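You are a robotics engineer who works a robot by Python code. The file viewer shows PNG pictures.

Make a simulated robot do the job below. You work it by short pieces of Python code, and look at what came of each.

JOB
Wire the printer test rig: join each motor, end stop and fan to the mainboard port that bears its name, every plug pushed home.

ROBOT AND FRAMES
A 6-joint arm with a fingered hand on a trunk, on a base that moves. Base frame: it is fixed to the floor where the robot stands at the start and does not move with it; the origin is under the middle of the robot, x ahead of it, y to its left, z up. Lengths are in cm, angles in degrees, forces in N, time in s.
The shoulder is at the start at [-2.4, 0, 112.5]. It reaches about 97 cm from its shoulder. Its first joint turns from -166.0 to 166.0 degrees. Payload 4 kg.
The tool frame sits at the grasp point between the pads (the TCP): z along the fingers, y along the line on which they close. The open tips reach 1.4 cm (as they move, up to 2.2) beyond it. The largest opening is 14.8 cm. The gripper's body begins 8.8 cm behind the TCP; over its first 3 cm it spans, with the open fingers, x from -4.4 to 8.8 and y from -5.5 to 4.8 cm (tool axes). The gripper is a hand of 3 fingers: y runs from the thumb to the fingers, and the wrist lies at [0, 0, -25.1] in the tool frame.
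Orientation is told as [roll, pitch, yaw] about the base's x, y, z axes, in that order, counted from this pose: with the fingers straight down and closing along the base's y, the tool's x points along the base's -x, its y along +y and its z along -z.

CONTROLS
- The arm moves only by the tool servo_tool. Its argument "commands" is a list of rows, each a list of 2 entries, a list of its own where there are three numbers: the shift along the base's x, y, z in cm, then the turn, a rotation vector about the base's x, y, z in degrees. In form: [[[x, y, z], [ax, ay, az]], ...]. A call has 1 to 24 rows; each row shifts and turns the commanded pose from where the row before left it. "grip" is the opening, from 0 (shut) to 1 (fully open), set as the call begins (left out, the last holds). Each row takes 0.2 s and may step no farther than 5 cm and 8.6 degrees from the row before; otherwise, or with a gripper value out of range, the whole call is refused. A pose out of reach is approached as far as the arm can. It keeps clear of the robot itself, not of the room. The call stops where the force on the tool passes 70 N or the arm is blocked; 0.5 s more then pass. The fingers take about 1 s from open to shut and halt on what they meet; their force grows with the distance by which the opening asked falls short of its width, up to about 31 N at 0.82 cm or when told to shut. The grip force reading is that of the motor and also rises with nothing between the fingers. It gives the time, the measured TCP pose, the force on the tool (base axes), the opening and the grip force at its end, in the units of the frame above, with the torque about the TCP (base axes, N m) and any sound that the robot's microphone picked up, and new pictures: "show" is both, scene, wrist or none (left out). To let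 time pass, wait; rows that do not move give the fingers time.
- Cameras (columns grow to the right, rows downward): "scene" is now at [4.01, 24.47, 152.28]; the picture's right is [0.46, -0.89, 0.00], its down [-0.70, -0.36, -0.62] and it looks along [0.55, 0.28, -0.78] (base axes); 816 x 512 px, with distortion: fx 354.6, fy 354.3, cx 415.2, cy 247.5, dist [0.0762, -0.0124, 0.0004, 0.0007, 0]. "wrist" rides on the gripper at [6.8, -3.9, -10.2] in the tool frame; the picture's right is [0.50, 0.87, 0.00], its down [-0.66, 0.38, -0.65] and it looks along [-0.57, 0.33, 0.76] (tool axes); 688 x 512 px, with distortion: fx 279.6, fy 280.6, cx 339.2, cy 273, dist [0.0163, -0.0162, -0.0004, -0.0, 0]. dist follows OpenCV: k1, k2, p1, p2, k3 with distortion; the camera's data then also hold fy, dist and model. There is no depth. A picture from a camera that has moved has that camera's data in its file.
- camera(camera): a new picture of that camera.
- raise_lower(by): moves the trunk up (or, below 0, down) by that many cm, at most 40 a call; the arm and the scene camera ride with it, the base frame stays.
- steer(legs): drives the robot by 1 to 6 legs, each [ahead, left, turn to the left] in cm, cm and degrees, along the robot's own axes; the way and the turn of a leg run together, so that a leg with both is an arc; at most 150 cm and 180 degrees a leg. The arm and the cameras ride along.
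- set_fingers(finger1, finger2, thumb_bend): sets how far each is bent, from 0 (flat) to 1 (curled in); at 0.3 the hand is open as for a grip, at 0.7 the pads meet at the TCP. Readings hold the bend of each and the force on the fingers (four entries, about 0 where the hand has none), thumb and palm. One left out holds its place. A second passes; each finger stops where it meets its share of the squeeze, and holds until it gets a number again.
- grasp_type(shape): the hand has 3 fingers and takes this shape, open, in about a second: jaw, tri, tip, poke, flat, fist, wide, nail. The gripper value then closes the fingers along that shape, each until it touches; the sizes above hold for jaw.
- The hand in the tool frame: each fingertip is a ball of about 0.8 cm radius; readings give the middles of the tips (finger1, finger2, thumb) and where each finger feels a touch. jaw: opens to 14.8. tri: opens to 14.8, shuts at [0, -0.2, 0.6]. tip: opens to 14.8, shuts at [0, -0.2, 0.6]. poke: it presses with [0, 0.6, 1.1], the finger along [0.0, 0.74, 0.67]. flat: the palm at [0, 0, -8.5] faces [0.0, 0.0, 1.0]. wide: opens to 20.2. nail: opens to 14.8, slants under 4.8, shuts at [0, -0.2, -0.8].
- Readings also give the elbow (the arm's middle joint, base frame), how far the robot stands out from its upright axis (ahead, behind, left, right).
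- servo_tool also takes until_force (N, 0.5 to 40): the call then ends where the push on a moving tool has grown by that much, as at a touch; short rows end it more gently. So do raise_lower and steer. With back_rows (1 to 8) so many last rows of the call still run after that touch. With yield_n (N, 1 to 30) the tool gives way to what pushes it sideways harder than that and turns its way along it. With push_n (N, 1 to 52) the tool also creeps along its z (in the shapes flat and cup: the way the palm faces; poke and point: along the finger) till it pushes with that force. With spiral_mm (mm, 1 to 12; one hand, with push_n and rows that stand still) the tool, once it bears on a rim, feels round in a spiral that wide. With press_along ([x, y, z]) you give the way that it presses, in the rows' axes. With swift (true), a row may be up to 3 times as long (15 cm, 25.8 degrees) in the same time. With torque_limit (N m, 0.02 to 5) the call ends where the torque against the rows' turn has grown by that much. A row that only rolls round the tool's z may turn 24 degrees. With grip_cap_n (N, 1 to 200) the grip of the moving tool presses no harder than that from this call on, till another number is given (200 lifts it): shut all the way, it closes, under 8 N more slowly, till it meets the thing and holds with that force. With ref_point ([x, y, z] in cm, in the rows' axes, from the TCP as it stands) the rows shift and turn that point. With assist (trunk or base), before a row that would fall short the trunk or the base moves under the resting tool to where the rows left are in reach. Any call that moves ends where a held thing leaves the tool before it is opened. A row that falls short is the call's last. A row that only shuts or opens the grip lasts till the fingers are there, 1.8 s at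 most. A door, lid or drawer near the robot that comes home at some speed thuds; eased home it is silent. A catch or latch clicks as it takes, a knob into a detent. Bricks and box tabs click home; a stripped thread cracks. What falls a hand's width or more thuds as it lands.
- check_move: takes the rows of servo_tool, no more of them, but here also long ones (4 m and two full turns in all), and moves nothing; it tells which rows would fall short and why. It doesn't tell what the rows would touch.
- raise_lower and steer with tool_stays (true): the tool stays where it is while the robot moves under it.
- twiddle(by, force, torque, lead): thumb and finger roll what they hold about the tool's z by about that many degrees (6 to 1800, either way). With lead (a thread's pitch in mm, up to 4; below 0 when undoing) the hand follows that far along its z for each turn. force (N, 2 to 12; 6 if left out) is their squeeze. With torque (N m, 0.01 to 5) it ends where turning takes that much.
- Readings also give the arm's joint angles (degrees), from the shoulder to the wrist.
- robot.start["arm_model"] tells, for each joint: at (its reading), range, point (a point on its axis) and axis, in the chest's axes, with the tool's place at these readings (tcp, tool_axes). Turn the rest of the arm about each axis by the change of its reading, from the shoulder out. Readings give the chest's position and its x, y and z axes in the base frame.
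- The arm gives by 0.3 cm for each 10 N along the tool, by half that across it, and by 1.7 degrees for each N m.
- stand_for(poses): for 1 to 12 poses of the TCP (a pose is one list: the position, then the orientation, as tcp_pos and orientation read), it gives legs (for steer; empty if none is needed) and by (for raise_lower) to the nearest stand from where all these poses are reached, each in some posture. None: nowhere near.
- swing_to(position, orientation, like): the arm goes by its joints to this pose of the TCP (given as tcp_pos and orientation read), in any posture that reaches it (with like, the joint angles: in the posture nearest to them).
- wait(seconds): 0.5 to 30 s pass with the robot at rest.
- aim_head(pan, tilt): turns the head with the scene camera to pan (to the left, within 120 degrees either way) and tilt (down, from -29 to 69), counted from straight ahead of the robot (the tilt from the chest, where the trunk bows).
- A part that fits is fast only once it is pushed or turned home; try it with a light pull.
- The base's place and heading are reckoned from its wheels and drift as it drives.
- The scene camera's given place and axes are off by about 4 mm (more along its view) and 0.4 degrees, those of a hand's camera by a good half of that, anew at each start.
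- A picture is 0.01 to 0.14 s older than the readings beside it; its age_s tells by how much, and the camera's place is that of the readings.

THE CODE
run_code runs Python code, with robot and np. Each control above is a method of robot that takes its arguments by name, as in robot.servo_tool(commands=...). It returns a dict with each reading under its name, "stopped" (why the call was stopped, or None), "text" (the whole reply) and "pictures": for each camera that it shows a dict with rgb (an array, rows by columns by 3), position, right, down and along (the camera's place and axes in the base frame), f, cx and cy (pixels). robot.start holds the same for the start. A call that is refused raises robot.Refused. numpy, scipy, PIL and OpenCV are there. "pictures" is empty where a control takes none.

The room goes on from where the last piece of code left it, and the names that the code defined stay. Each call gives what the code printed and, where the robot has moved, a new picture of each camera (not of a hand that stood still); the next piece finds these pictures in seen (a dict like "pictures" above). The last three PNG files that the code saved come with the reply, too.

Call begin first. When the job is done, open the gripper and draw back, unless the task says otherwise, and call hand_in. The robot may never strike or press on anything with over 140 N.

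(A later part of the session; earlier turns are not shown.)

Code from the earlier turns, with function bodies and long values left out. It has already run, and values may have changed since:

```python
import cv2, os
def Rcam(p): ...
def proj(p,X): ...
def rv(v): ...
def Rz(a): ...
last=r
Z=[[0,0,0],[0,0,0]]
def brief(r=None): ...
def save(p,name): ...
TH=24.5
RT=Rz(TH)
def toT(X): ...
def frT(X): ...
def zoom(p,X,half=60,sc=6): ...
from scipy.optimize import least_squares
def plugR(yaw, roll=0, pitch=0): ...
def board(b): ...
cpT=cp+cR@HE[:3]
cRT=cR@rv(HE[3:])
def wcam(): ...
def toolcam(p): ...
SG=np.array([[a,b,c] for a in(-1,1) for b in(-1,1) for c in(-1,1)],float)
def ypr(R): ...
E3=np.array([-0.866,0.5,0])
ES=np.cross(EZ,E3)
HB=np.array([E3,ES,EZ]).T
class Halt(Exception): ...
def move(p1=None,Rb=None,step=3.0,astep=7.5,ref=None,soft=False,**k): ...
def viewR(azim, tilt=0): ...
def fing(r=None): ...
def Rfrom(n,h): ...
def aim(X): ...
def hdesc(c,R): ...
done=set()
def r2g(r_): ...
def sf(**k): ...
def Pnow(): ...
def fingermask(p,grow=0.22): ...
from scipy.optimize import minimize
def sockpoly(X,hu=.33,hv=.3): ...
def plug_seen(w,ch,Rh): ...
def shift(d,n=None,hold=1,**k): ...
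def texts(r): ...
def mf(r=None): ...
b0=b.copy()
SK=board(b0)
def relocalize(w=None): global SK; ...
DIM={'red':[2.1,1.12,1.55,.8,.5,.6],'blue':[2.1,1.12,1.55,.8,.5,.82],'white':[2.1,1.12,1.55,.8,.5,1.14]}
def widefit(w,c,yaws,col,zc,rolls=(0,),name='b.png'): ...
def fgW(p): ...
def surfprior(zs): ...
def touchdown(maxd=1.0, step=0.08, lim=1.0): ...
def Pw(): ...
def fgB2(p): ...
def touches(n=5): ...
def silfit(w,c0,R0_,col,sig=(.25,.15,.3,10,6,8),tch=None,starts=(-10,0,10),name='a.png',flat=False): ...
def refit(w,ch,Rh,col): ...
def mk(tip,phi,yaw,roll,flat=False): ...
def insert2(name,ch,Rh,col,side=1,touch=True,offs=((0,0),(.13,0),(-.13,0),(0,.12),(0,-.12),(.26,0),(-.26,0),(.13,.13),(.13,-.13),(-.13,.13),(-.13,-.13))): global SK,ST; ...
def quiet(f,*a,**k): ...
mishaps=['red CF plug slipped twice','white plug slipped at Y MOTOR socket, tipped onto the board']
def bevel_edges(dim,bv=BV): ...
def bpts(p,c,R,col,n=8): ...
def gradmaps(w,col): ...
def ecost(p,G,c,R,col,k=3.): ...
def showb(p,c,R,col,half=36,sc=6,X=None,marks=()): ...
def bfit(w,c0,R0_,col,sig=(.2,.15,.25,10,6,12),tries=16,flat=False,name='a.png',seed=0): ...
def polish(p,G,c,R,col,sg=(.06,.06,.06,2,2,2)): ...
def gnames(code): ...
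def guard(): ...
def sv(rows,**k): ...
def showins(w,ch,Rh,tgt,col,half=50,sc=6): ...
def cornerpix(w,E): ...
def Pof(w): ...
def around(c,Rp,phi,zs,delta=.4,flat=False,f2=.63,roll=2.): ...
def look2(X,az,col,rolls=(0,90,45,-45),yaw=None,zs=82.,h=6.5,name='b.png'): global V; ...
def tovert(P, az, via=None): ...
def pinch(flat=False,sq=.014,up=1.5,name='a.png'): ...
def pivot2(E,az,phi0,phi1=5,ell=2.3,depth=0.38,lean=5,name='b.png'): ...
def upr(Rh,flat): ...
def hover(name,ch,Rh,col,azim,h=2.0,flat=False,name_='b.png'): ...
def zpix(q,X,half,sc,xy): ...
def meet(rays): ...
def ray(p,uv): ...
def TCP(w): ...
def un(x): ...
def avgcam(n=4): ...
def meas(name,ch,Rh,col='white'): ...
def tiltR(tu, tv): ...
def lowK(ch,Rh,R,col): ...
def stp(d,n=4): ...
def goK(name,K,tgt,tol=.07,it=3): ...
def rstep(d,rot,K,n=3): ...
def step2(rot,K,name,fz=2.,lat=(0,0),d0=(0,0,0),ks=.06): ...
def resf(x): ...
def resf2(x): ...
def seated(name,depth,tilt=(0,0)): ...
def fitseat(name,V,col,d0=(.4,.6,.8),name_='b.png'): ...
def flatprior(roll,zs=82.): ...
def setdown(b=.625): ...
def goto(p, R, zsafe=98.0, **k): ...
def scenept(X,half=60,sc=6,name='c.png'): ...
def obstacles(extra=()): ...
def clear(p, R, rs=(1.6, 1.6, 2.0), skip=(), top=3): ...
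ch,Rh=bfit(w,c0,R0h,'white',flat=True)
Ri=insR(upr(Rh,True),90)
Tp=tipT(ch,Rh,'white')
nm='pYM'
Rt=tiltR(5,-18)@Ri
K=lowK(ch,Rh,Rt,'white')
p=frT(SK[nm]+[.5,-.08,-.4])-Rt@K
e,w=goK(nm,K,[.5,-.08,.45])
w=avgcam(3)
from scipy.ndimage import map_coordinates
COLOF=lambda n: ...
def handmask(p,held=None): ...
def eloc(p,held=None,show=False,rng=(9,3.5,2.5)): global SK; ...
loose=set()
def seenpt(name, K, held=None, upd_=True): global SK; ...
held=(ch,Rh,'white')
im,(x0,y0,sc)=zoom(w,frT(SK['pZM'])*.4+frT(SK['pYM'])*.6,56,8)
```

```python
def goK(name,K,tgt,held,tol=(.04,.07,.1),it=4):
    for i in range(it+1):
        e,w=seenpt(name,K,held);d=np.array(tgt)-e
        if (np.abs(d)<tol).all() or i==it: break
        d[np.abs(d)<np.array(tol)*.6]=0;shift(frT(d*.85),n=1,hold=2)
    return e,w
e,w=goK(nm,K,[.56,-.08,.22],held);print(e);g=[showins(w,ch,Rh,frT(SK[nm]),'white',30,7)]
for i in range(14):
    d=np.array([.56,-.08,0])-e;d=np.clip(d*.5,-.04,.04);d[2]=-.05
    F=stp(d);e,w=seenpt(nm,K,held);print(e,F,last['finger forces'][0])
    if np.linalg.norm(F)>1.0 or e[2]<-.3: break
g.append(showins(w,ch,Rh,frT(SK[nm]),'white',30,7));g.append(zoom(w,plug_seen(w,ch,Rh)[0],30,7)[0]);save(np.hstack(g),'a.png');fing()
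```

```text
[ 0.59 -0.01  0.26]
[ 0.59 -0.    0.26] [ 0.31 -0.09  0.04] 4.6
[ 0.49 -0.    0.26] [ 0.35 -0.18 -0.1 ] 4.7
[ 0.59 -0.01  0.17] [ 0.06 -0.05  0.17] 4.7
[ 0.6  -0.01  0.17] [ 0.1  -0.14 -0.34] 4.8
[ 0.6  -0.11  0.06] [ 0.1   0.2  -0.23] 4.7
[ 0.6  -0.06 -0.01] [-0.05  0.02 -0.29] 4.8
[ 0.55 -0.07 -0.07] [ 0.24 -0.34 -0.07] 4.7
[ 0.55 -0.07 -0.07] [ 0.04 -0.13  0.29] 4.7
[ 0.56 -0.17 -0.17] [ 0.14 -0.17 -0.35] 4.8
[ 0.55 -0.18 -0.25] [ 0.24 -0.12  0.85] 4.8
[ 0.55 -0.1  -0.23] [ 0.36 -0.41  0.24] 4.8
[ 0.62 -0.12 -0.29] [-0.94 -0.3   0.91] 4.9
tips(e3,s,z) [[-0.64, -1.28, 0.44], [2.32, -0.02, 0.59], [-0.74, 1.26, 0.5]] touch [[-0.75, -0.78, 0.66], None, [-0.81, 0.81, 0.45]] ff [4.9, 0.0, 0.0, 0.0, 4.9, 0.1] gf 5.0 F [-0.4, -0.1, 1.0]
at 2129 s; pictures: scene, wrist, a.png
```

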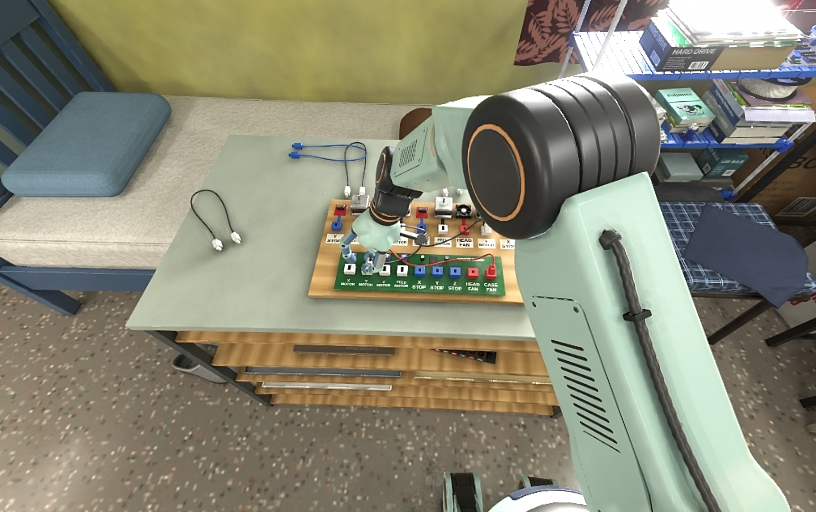

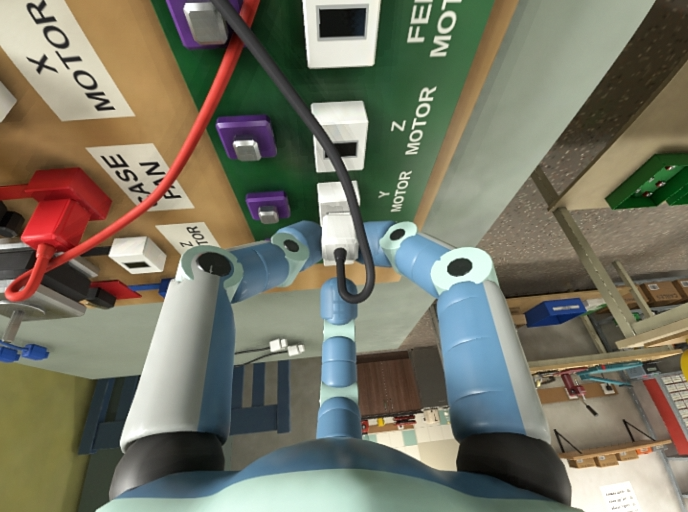

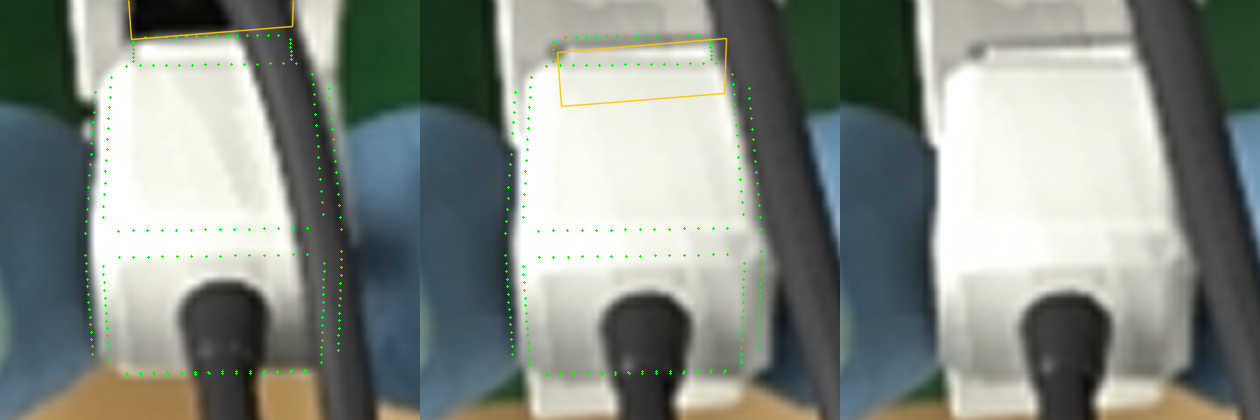

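```python
def soft(name,K,held,rot=(0,0,0),fz=.7,lat=(0,0),ks=.07,kz=.06,d0=(0,0,0),n=4):
    F=mf();d=np.clip([(F[0]-lat[0])*ks,(F[1]-lat[1])*ks,(F[2]-fz)*kz],-.08,.08)+np.array(d0)
    F=rstep(d,rot,K,n);e,w=seenpt(name,K,held);return e,F,w
g=[]
for i in range(9):
    e,F,w=soft(nm,K,held,(-2.2,-.6,0),.8,(0,.35));print(e,F,last['finger forces'][0])
    if i%3==2: g.append(showins(w,ch,Rh,frT(SK[nm]),'white',30,7))
    if np.linalg.norm(F)>3.5 or last['finger forces'][0]<2.5: break
save(np.hstack(g),'a.png');fing()
```

```text
[ 0.6  -0.13 -0.26] [ 0.41 -0.3   0.19] 4.7
[ 0.63 -0.16 -0.27] [-0.42 -0.3   1.08] 5.2
[ 0.6  -0.16 -0.24] [ 0.76 -0.1   0.27] 4.5
[ 0.62 -0.21 -0.3 ] [-0.22 -0.01  1.56] 5.2
[ 0.65 -0.25 -0.31] [-0.55 -0.06  2.02] 5.3
[ 0.59 -0.25 -0.29] [ 0.93 -0.08  0.72] 4.7
[ 0.63 -0.31 -0.23] [-0.11  0.59 -0.39] 5.3
[ 0.58 -0.25 -0.25] [0.69 0.11 1.11] 4.7
[ 0.6  -0.28 -0.19] [ 0.32 -0.23  0.75] 5.2
tips(e3,s,z) [[-0.64, -1.28, 0.44], [2.32, -0.02, 0.59], [-0.74, 1.26, 0.5]] touch [[-0.63, -0.79, 0.53], None, [-0.73, 0.83, 0.56]] ff [5.2, 0.1, 0.0, 0.1, 5.3, 0.0] gf 5.4 F [-0.7, -0.2, 0.7]
at 2139 s; pictures: scene, wrist, a.png
```

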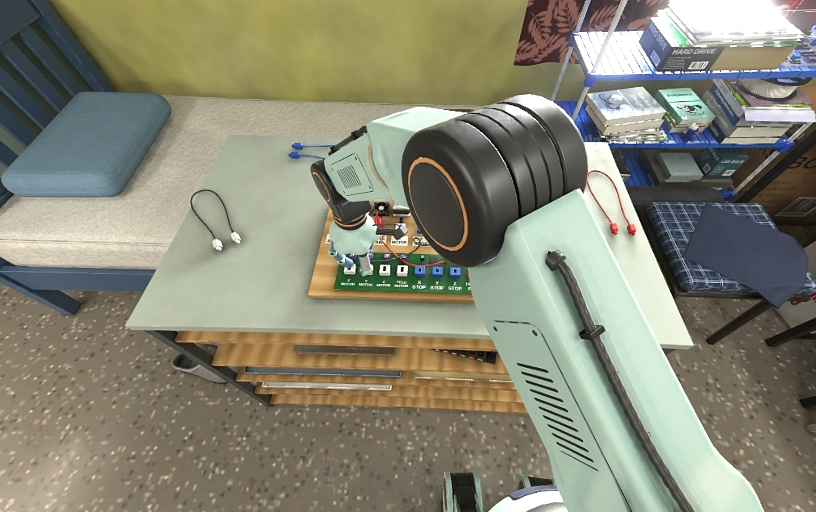

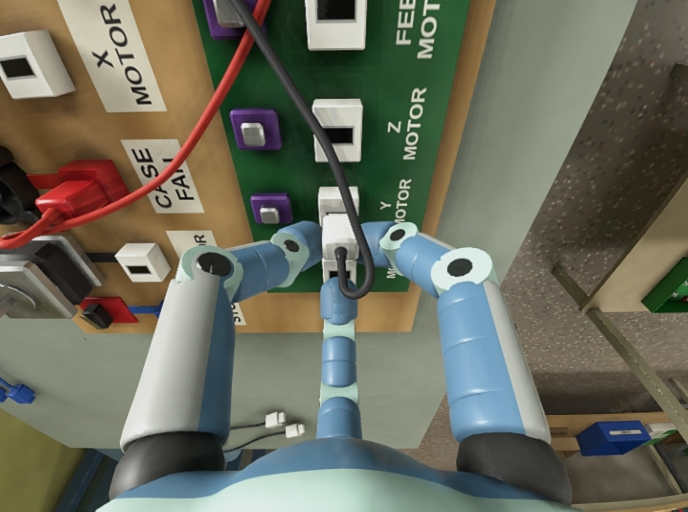

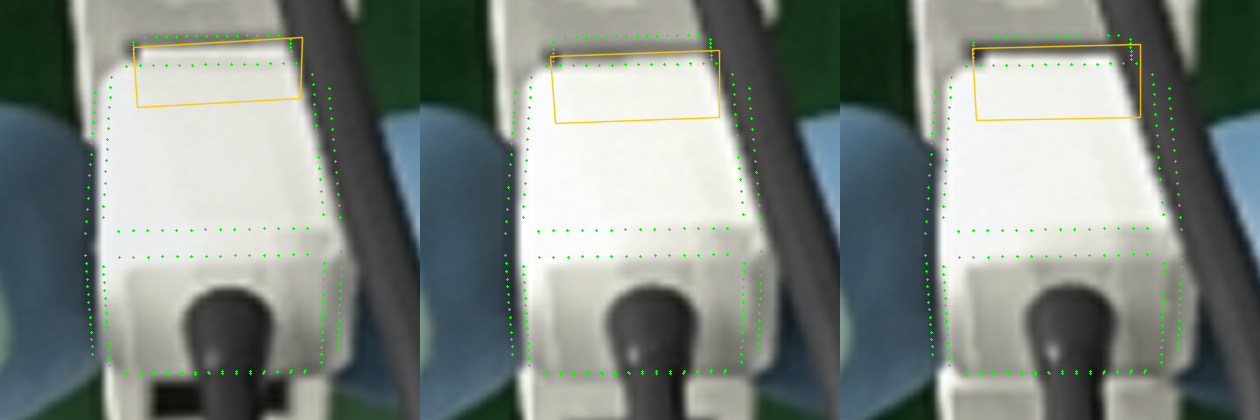

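```python
g=[]
for i in range(12):
    F=mf();e,F,w=soft(nm,K,held,(0,0,0),1.0,(0,F[1]),d0=(0,-.045 if F[1]<.5 else .01,0));print(e,F,last['finger forces'][0])
    if i%4==3: g.append(showins(w,ch,Rh,frT(SK[nm]),'white',30,7))
    if np.linalg.norm(F)>3.5 or last['finger forces'][0]<2.5 or e[2]<-.6: break
g.append(showins(w,ch,Rh,frT(SK[nm]),'white',30,7));save(np.hstack(g[-3:]),'a.png');fing()
```

```text
[ 0.6  -0.36 -0.25] [0.02 0.74 2.04] 5.3
[ 0.6  -0.36 -0.21] [0.18 0.64 0.92] 5.3
[ 0.6  -0.36 -0.21] [0.07 0.55 0.52] 5.2
[ 0.6  -0.36 -0.21] [0.06 0.07 0.75] 5.3
[ 0.6  -0.36 -0.21] [0.07 0.89 0.94] 5.2
[ 0.6  -0.44 -0.19] [-0.04  1.07  0.93] 5.3
[ 0.6  -0.43 -0.22] [0.16 0.71 2.2 ] 5.4
[ 0.64 -0.37 -0.19] [-0.48  0.51  0.45] 5.3
[ 0.63 -0.27 -0.2 ] [-0.32 -0.18 -0.09] 5.0
[ 0.62 -0.27 -0.23] [0.18 0.16 1.62] 5.2
[ 0.62 -0.41 -0.21] [0.28 0.55 1.46] 5.3
[ 0.68 -0.4  -0.19] [-1.42  0.46  0.21] 6.1
tips(e3,s,z) [[-0.61, -1.26, 0.49], [2.32, -0.02, 0.59], [-0.74, 1.26, 0.5]] touch [[-0.8, -0.88, 0.79], None, [-0.77, 0.72, 0.5]] ff [6.1, 0.1, 0.0, 0.0, 4.6, 0.0] gf 5.5 F [-1.3, 0.2, 0.0]
at 2153 s; pictures: scene, wrist, a.png
```

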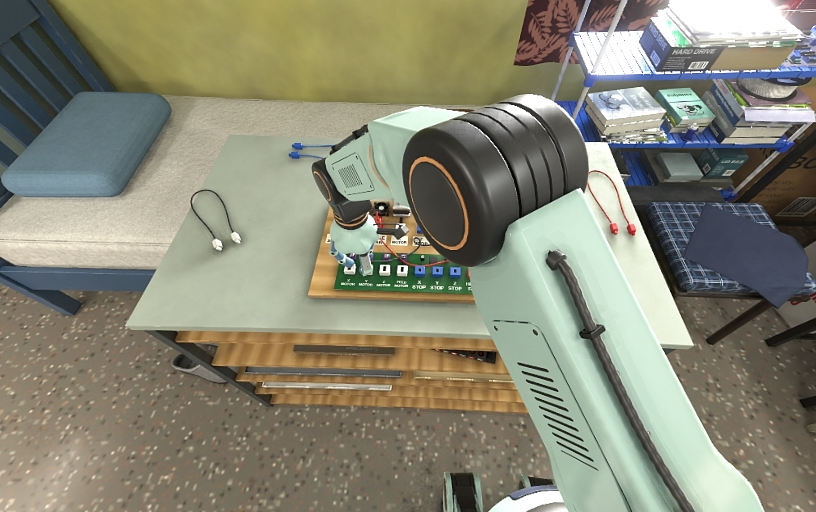

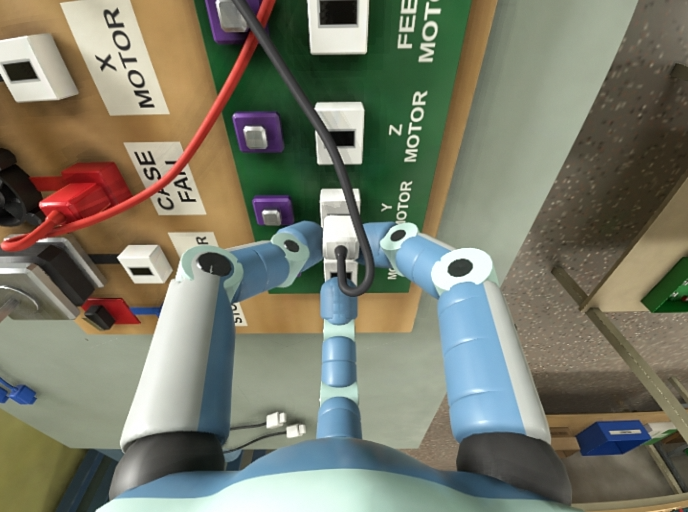

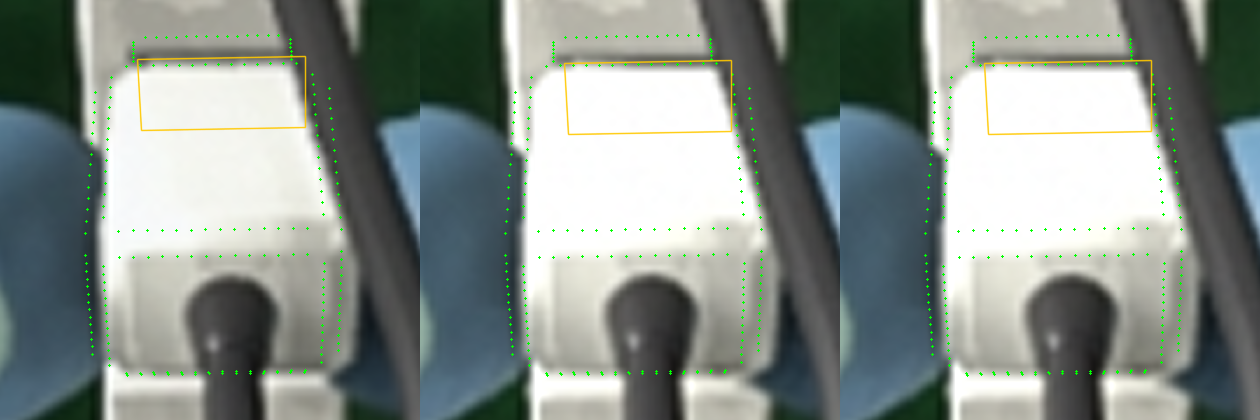

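```python
F=stp([-.06,.12,0]);print(seenpt(nm,K,held)[0],F)
g=[]
for i,da in enumerate((0,0,1.5,1.5,-1.5,-1.5,-1.5,-1.5,1.5,1.5)):
    e,F,w=soft(nm,Tp,held,(0,0,da),2.8,(0,0),kz=.035);print(da,e,F,last['finger forces'][0],last['finger forces'][4])
    if i%4==1: g.append(showins(w,ch,Rh,frT(SK[nm]),'white',30,7))
    if np.linalg.norm(F)>4.5 or last['finger forces'][0]<2.5 or e[2]<-.55: break
g.append(showins(w,ch,Rh,frT(SK[nm]),'white',30,7));save(np.hstack(g[-3:]),'a.png');fing()
```

```text
[ 0.6  -0.3  -0.26] [0.73 0.32 0.85]
0 [ 0.03  0.05 -0.3 ] [0.7  0.31 1.66] 4.9 5.6
0 [ 0.1   0.05 -0.33] [-0.55  0.37  2.38] 5.8 5.0
1.5 [ 0.1   0.05 -0.34] [-0.66  0.46  2.57] 5.7 5.0
1.5 [ 0.05  0.05 -0.36] [0.62 0.5  2.4 ] 5.0 5.7
-1.5 [ 0.09  0.05 -0.3 ] [-0.57 -0.11  1.43] 5.9 5.2
-1.5 [ 0.07  0.1  -0.36] [-0.01  0.42  2.12] 5.5 5.8
-1.5 [ 0.05  0.1  -0.35] [0.39 0.24 2.36] 5.3 6.1
-1.5 [ 0.04  0.1  -0.36] [0.91 0.29 2.54] 5.7 6.4
1.5 [ 0.06  0.09 -0.36] [-0.01  0.2   3.01] 5.8 5.9
1.5 [ 0.07  0.09 -0.36] [-0.22  0.34  2.77] 5.6 5.6
tips(e3,s,z) [[-0.7, -1.26, 0.42], [2.32, -0.02, 0.59], [-0.74, 1.26, 0.5]] touch [[-0.67, -0.9, 0.54], None, [-0.81, 0.73, 0.48]] ff [5.6, 0.1, 0.1, 0.1, 5.6, 0.0] gf 5.8 F [-0.7, -0.2, 2.8]
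at 2165 s; pictures: scene, wrist, a.png
```

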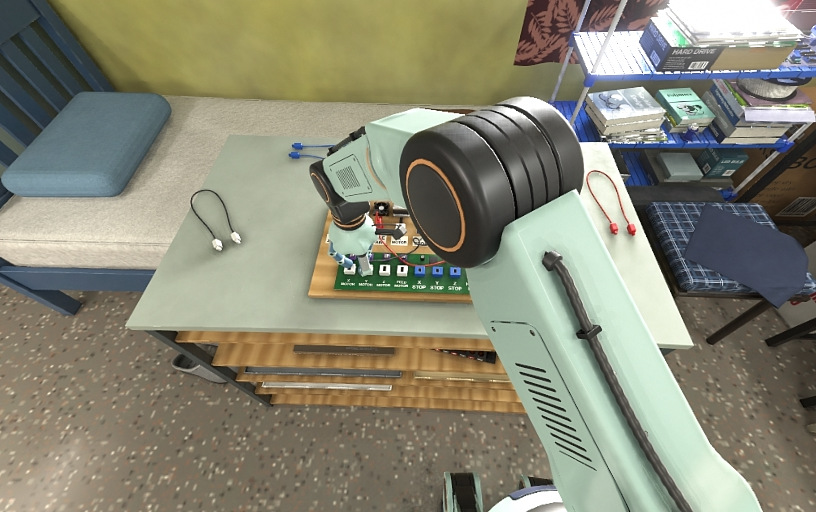

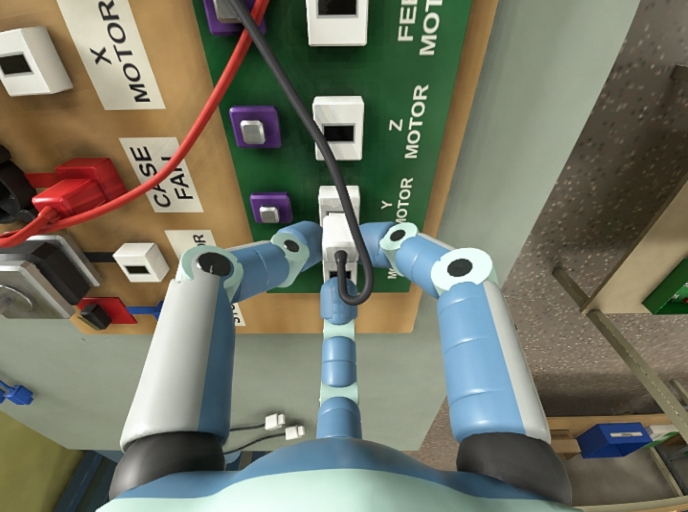

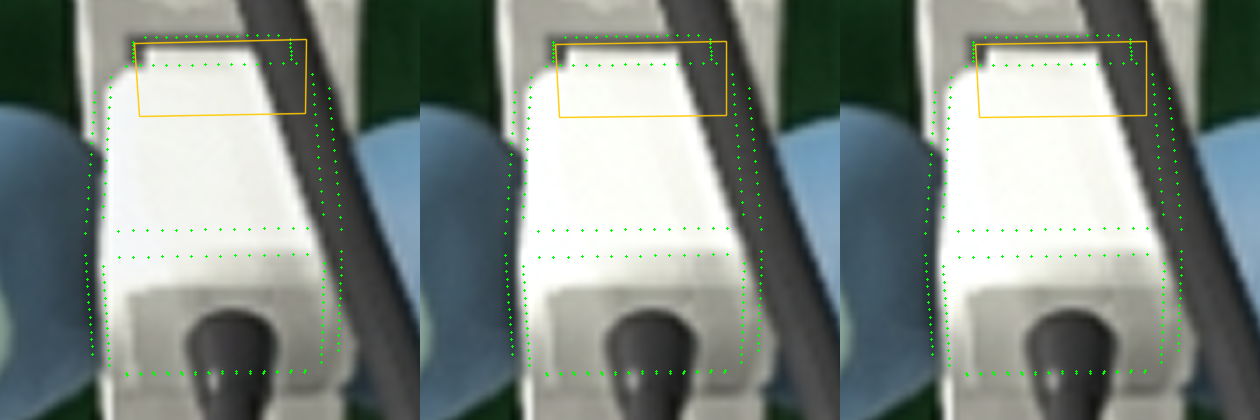

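```python
F=stp([0,0,.07]);F=stp([0,0,.03 if F[2]>1.5 else 0]);print(F)
w=avgcam(3);S=eloc(w,held,True)[0]
def mouthfit(w,name,S,col,flat,c0_,R0_,name_='a.png'):
    # plug pose in the picture with its nose in the hole: depth, two tilts, twist
    G=gradmaps(w,col);s0=frT(S[name]);Rv=Rfrom(np.array([0,0,-1.]),RT@Rz(b0[3])@np.array([1.,0,0]))
    def un_(x):
        R=tiltR(x[1]*10,x[2]*10)@Rz(x[5]*10)@Rv;return s0+frT([x[3],x[4],0])-R[:,0]*(1.85-x[0]),R
    cost=lambda x,s_:ecost(w,G[s_],*un_(x),col)+.5*((x[1]/1.)**2+(x[2]/1.)**2+(x[3]/.04)**2+(x[4]/.04)**2+(x[5]/.4)**2)
    res=[];rng=np.random.default_rng(0)
    X0=[np.array([rng.uniform(0,.8),rng.normal()*.6,rng.normal()*.6,0,0,0]) for i in range(400)];X0.sort(key=lambda x:cost(x,1.3))
    for x in X0[:8]:
        for s_ in (1.3,.6): x=minimize(cost,x,args=(s_,),method='Nelder-Mead',options=dict(initial_simplex=np.vstack([x,x+np.diag([.06,.2,.2,.03,.03,.2])]),maxfev=200,xatol=.005,fatol=.02)).x
        res.append((cost(x,.6),x))
    res.sort(key=lambda t:t[0]);x=res[0][1];print('mouth',[(round(float(a)),y.round(2).tolist()) for a,y in res[:6:2]])
    c,R=un_(x)
    if name_: save(np.hstack([zoom(w,c,32,8)[0],showb(w,c,R,col,32,8)]),name_)
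    M=Rcam(w)@cRT.T;ch_,Rh_=M.T@(c-w['position'])+cpT,M.T@R
    if upr(Rh_,flat)[:,2]@E3<0: Rh_=Rh_@rv([180,0,0])
    return x,ch_,Rh_
x,c1,R1=mouthfit(w,nm,S,'white',True,ch,Rh);print(hdesc(c1,upr(R1,True)),Pnow()@HB)
```

```text
[-0.37 -0.3   0.66]
eloc [-0.01 -0.01 -0.05  0.08 -0.1 ] sd [0.   0.   0.01] {np.str_('pFM'): 11, np.str_('pZM'): 22, np.str_('pXM'): 9, np.str_('dZM'): 24, np.str_('dXM'): 19} 87
mouth [(-38, [0.31, 0.04, 1.17, -0.01, 0.01, 0.22]), (-38, [0.04, -0.05, 0.34, 0.02, -0.02, 0.19]), (-38, [0.27, 0.01, 1.12, 0.0, -0.01, 0.2])]
{'c': [-1.03, -0.03, 0.72], 'phi': -12.5, 'yaw': -0.4, 'roll': -3.0} [-0.72  0.    0.46]
at 2167 s; pictures: scene, wrist, a.png
```

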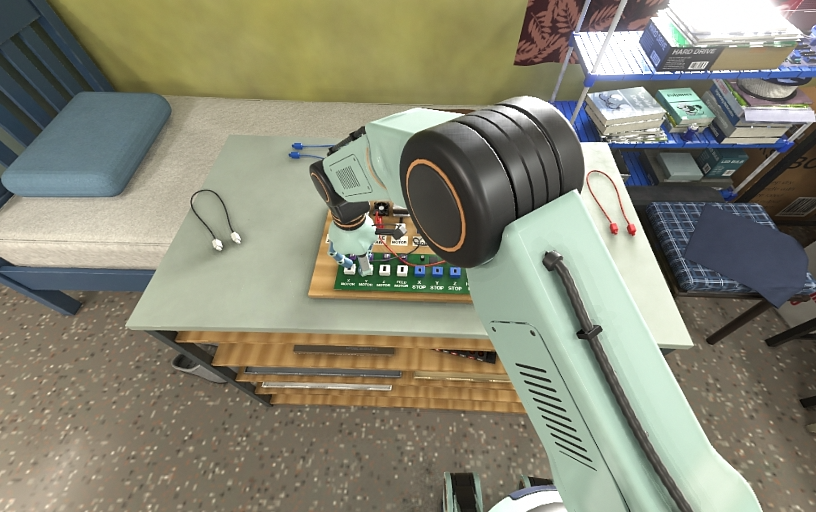

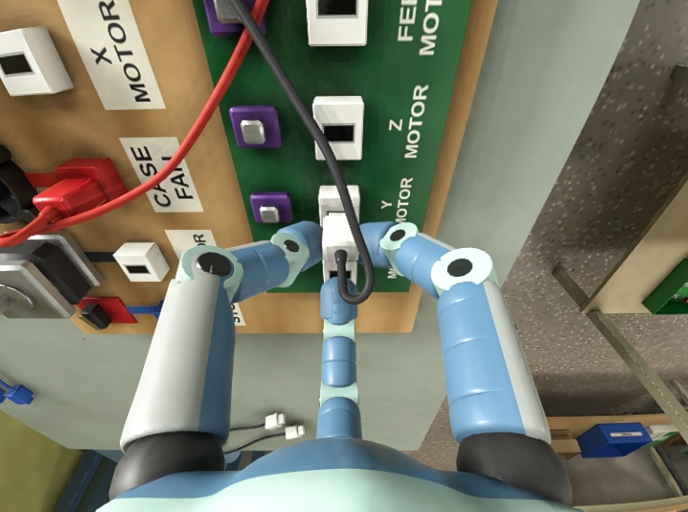

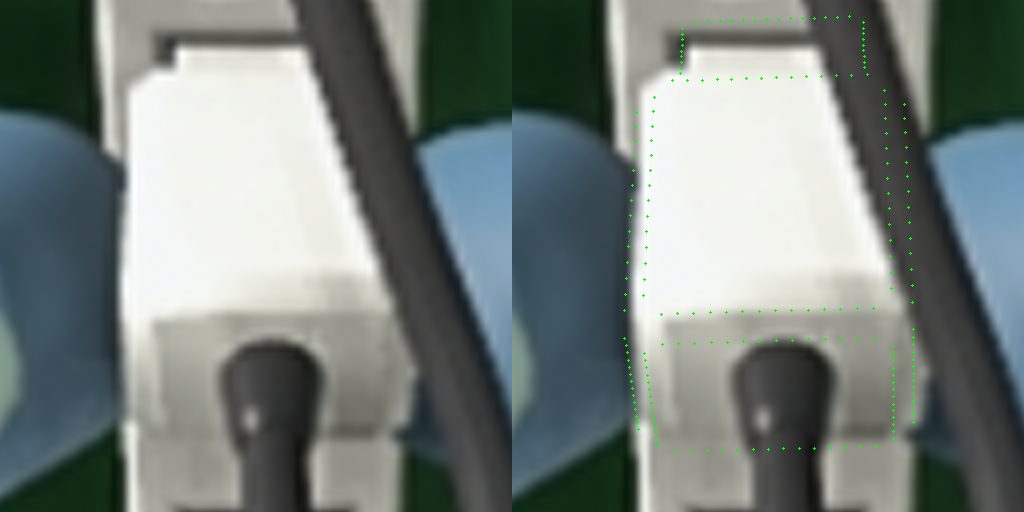

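```python
g=[showins(w,ch,Rh,frT(SK[nm]),'white',30,6)]
r=sv([Z]*4,grip=r2g(1.2),grip_cap_n=200);fing();e,w=seenpt(nm,Tp,held);print(e,mf());g.append(showins(w,ch,Rh,frT(SK[nm]),'white',30,6))
if min(last['finger forces'][0],last['finger forces'][4])>9:
    for i in range(16):
        F=mf();d=[np.clip(F[0]*.02,-.03,.03),np.clip(F[1]*.03,-.04,.04),-.08]
        F=stp(d,3);e,w=seenpt(nm,Tp,held);ff=last['finger forces'];print(e,F,ff[0],ff[4],texts(last))
        if i in(4,8): g.append(showins(w,ch,Rh,frT(SK[nm]),'white',30,6))
        if F[2]>11 or min(ff[0],ff[4])<8 or any('snap' in t for t in texts(last)): break
g.append(showins(w,ch,Rh,frT(SK[nm]),'white',30,6));save(np.hstack(g[-4:]),'a.png');fing()
```

```text
tips(e3,s,z) [[-0.42, -1.18, 0.61], [1.07, -0.06, 0.47], [-0.55, 0.95, 0.44]] touch [] ff [0.0, 0.0, 0.1, 0.0, 0.1, 0.1] gf 0.0 F [-0.4, -0.7, -0.2]
[ 0.07  0.1  -0.36] [-0.12 -0.17  0.21]
tips(e3,s,z) [[-0.42, -1.18, 0.61], [1.07, -0.06, 0.47], [-0.55, 0.95, 0.44]] touch [] ff [0.0, 0.0, 0.1, 0.0, 0.1, 0.1] gf 0.0 F [-0.4, -0.7, -0.2]
at 2168 s; pictures: scene, wrist, a.png
```

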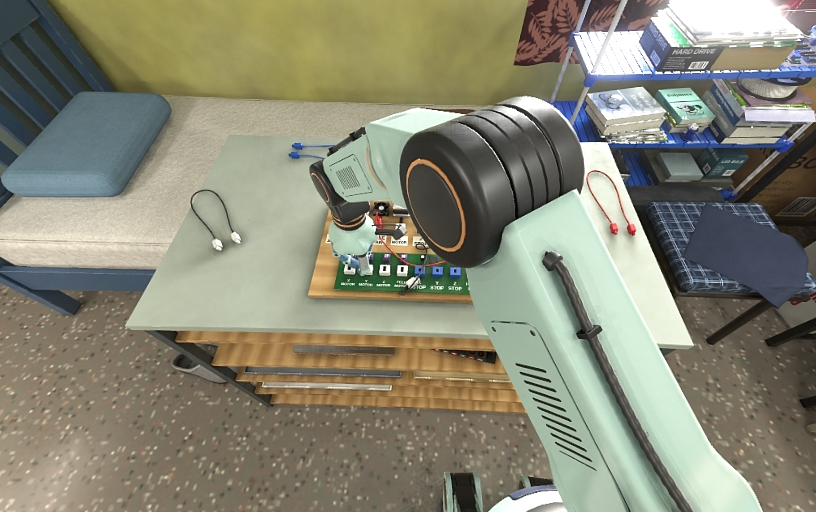

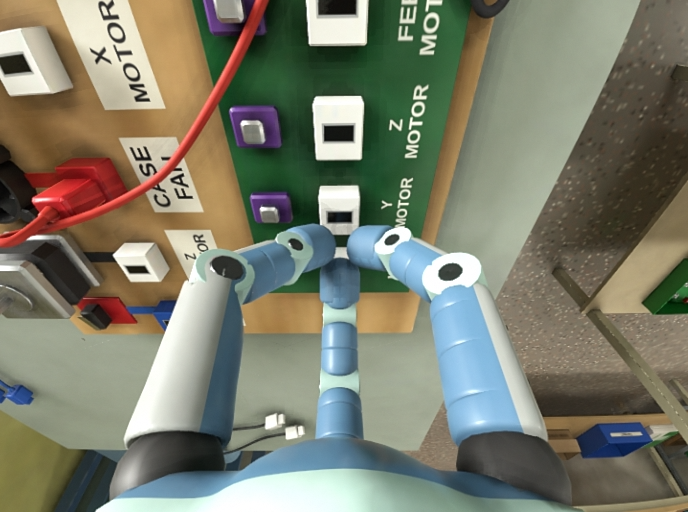

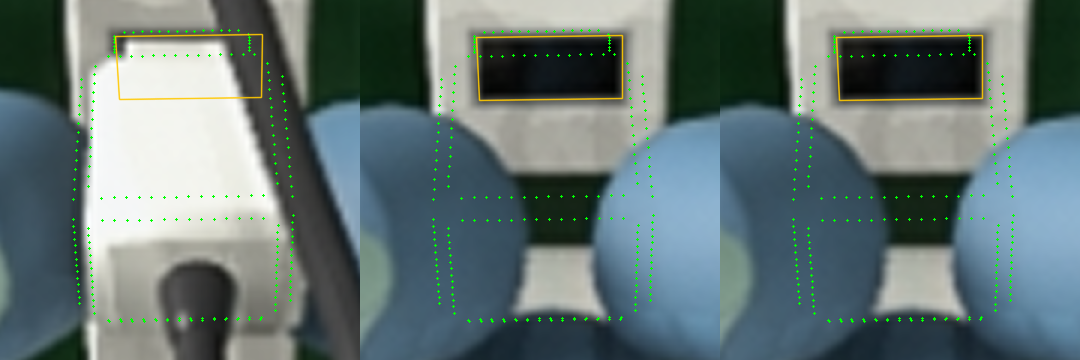

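```python
mishaps.append('white plug A shot out of the pinch at the Y MOTOR port when the grip was tightened, landed ~10 cm away on the mainboard')
shift([0,0,5],n=4);sv([Z]*4,grip=r2g(2.4))
X=frT([50,20.5,84.8]);V=[]
for a in (270,190): goto(X+[0,0,8.5],viewR(a),step=2.5,astep=8);V.append(wcam())
save(np.hstack([zoom(q,X,90,3)[0] for q in V]),'a.png')
move(frT([50,-8,104]),viewR(180),step=4); s=aim(frT([58,18,85])); save(zoom(s,frT([58,16,85]),110,5)[0],'c.png')
```

```text
at 2178 s; pictures: scene, wrist, a.png, c.png
```

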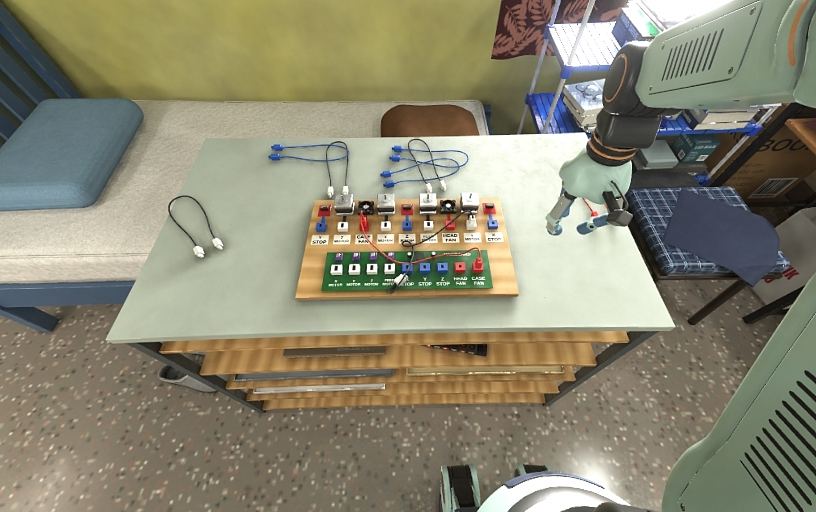

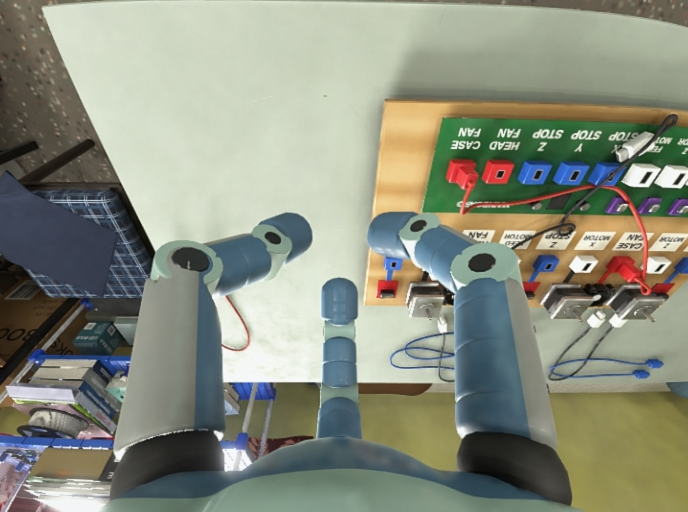

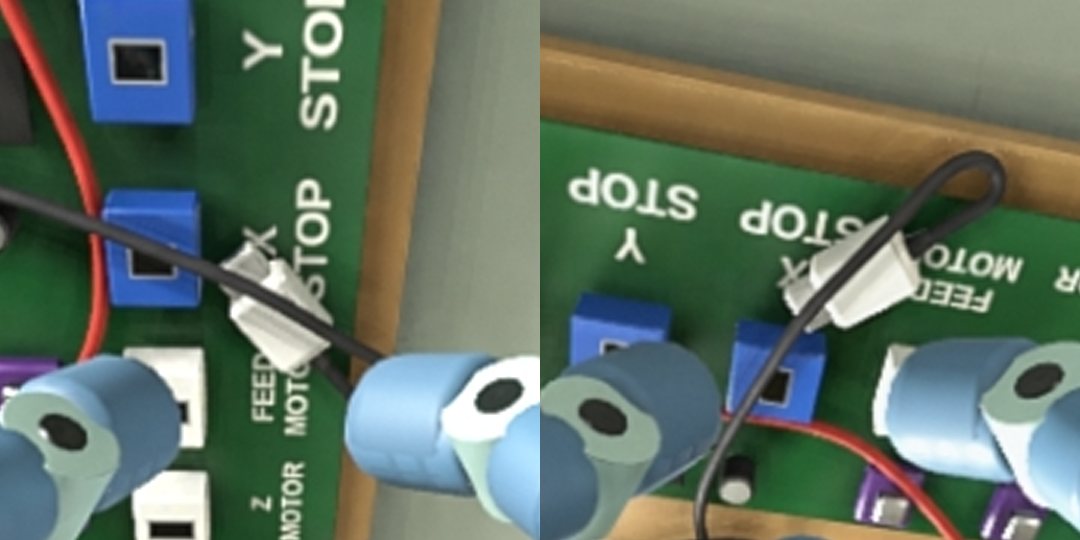

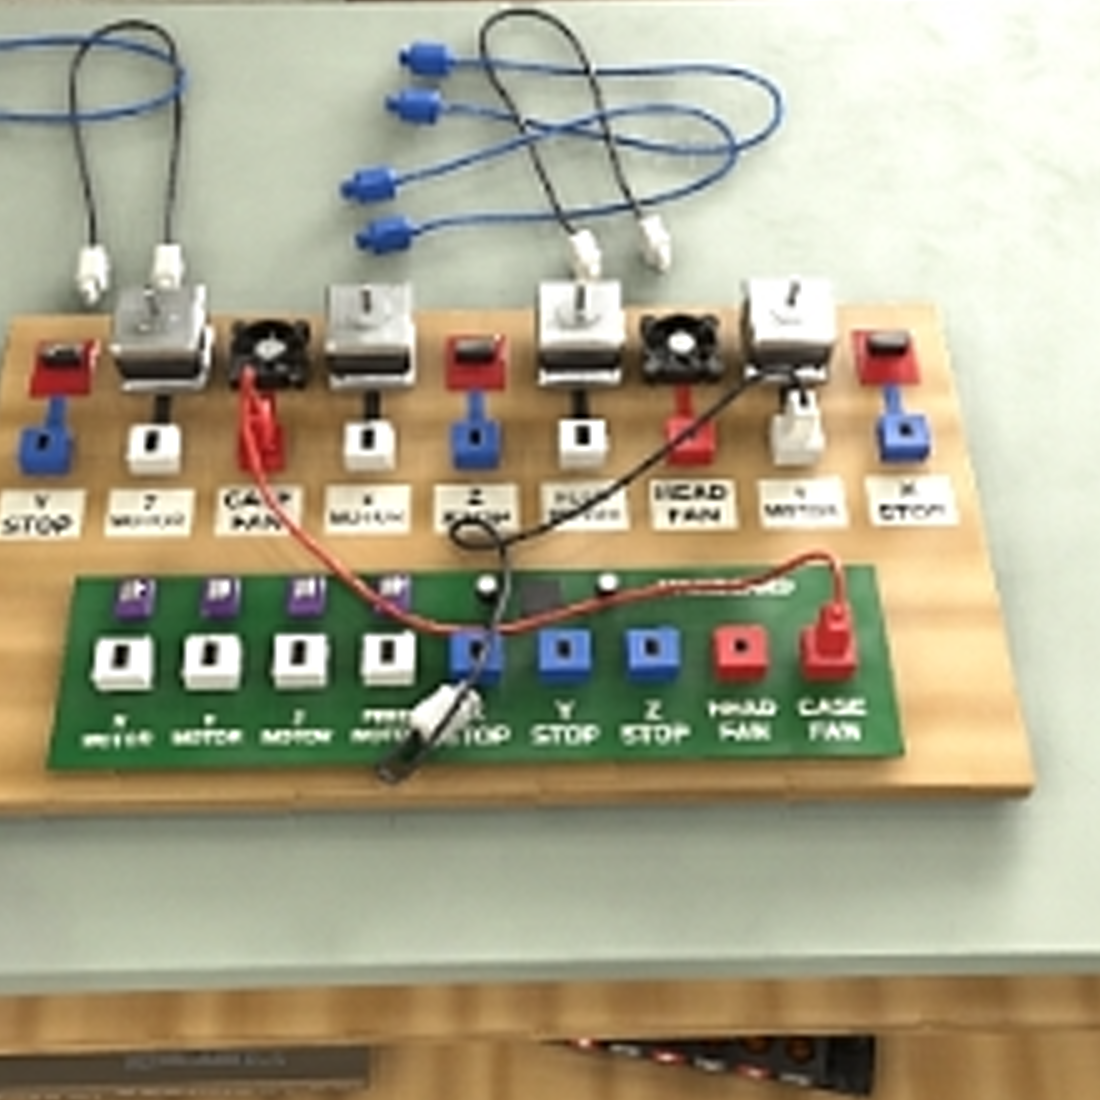

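```python
def aligned(w,held=None):
    # picture with its camera moved so that the board sits at the model place
    r=eloc(w,held)
    if r is None: return w
    x=r[1];q=dict(w);M=Rz(-x[3]);q['position']=np.array(w['position'])-frT(x[:3])
    for k in('right','down','along'): q[k]=M@np.array(w[k])
    return q
def efit(V,c0_,Rs,col,sig=(.3,15),tries=10,name='b.png',prior=None,seed=0,half=34):
    Gs=[gradmaps(q,col) for q in V]
    for q,G in zip(V,Gs):
        m=fingermask(q)
        for k in G: G[k][...,3]*=(m==0)
    rng=np.random.default_rng(seed);sg=np.r_[[sig[0]]*3,[sig[1]]*3];C=[]
    def cost(x,R_,s_):
        c,R=c0_+x[:3]*sg[0],R_@rv(x[3:]*sg[3]);return sum(ecost(q,G[s_],c,R,col) for q,G in zip(V,Gs))+.3*x@x+(prior(c,R) if prior else 0)
    for R_ in Rs:
        for x in rng.normal(size=(60*tries//len(Rs),6))*.8: C.append((cost(x,R_,1.3),x,R_))
    C.sort(key=lambda t:t[0]);res=[]
    for _,x,R_ in C[:tries]:
        for s_,st in ((1.3,.35),(.6,.15)): x=minimize(cost,x,args=(R_,s_),method='Nelder-Mead',options=dict(initial_simplex=np.vstack([x,x+np.eye(6)*st]),maxfev=260,xatol=.02,fatol=.02)).x
        res.append((cost(x,R_,.6),c0_+x[:3]*sg[0],R_@rv(x[3:]*sg[3])))
    res.sort(key=lambda t:t[0]);_,c,R=res[0]
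    if abs(ypr(R)[2])>90: R=R@rv([180,0,0])
    print('efit',[(round(float(a)),toT(c_).round(2).tolist(),ypr(R_).round().tolist()) for a,c_,R_ in res[:5:2]])
    if name: save(np.vstack([np.hstack([zoom(q,c,half,5)[0] for q in V]),np.hstack([showb(q,c,R,col,half,5) for q in V])]),name)
    return c,R
X=frT([50,21,85.1]);V=[]
for a in (200,130,60): goto(X+[0,0,6.5],viewR(a),step=3,astep=8);V.append(aligned(avgcam(2)))
SK=board(b0)
save(np.hstack([zoom(q,X,55,4)[0] for q in V]),'a.png')
c,R=efit(V,X,[plugR(TH+312,ro,pt) for ro in (0,45,90,135) for pt in (5,25)],'white',tries=16)
```

```text
efit [(-170, [49.85, 21.51, 84.95], [-49.0, -1.0, 88.0]), (-170, [49.85, 21.51, 84.95], [-49.0, -0.0, 89.0]), (-168, [49.86, 21.51, 84.94], [-49.0, -1.0, 88.0])]
at 2185 s; pictures: scene, wrist, a.png, b.png
```

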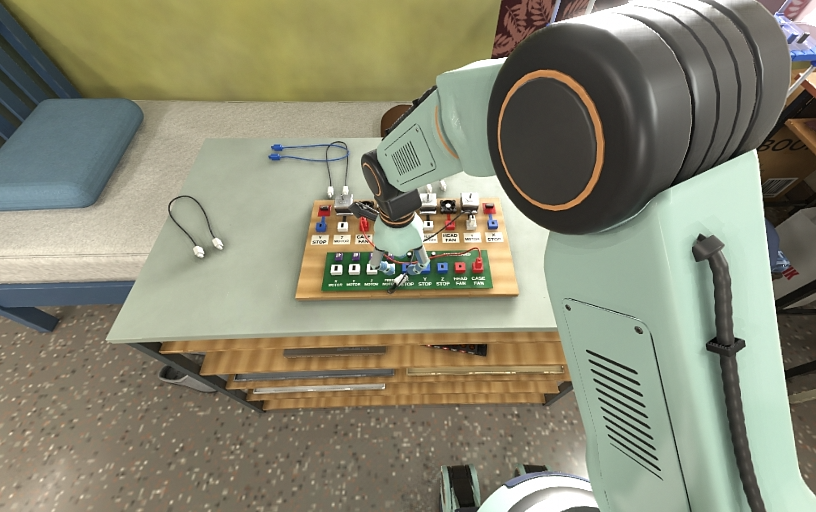

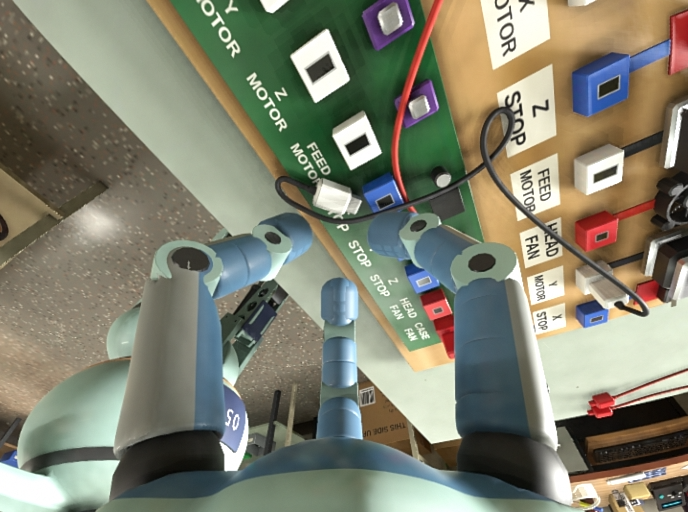

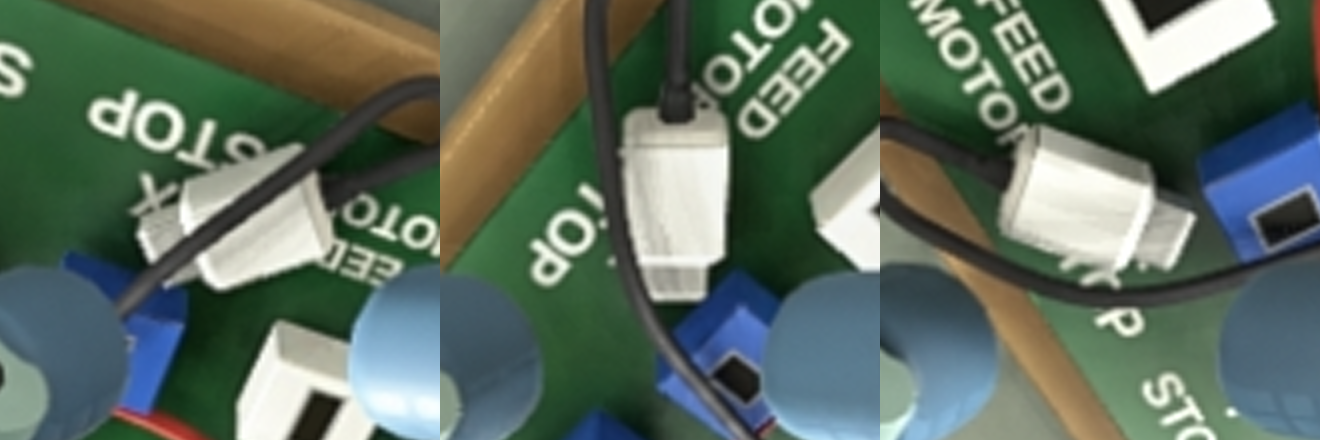

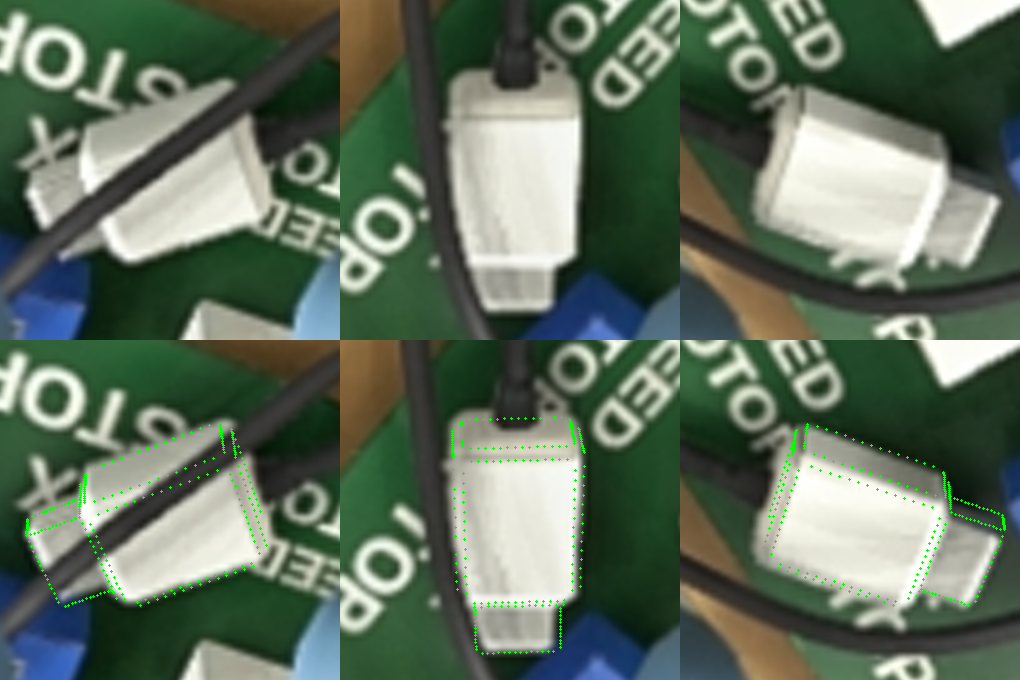

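```python
def straddle(c,Rp,lean,zs,delta=.45,flat=False,rev=False,f2=.62,up=0.,roll=2.,fix=None,dyaw=0.,minclear=.15):
    # thumb and finger 1 on both sides of the plug; rev: camera on the nose side
    yaw=ypr(Rp)[0];n=plugR(TH+yaw)[:,0];R=viewR(yaw+dyaw+(0 if rev else 180),lean);R=rv(n*roll*np.sign((R@ES)@plugR(TH+yaw)[:,1]))@R
    P=c-delta*n;P[2]=zs+1.3
    b=0.612 if flat else 0.625;sf(finger1=b,thumb_bend=b,finger2=f2);Pt=Pnow();T=np.array(last['fingertips']);rs=np.hypot(T[:,0],T[:,1])
    cl=clear(P+[0,0,.2]-R@Pt,R,rs);print('clear',cl)
    if cl[0][0]<minclear: raise Halt('too close')
    goto(P+[0,0,3.5]-R@Pt,R)
    if fix: 
        r=eloc(wcam())
        if r: P=P+frT(r[1][:3]);print('board shift',r[1][:3].round(2))
    move(P+[0,0,.2]-R@Pt,R,step=.7)
    b=0.634 if flat else 0.645;sf(finger1=b,thumb_bend=b)
    shift(P-Pw());d,F=touchdown(.8);print('touch',d,F,'P',toT(Pw()-P)+[0,0,1.3],last['finger forces'])
    if d: shift([0,0,max(F-.5,0)/17+up])
    return wcam()
w=straddle(c,R,33,84.35,delta=.3,flat=True,f2=.56,fix=True);fing();brief()
save(showb(aligned(w),c,R,'white',50,6),'b.png')
```

```text
clear [(-0.54, 'pFM', 'f10'), (0.65, 'pcb', 'f10'), (0.94, 'pZM', 'f13')]
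Traceback (most recent call last):
  File "code244", line 17, in <module>
    w=straddle(c,R,33,84.35,delta=.3,flat=True,f2=.56,fix=True);fing();brief()
  File "code244", line 7, in straddle
    if cl[0][0]<minclear: raise Halt('too close')
                          ^^^^^^^^^^^^^^^^^^^^^^^
Halt: too close
at 2186 s; pictures: scene, wrist
```

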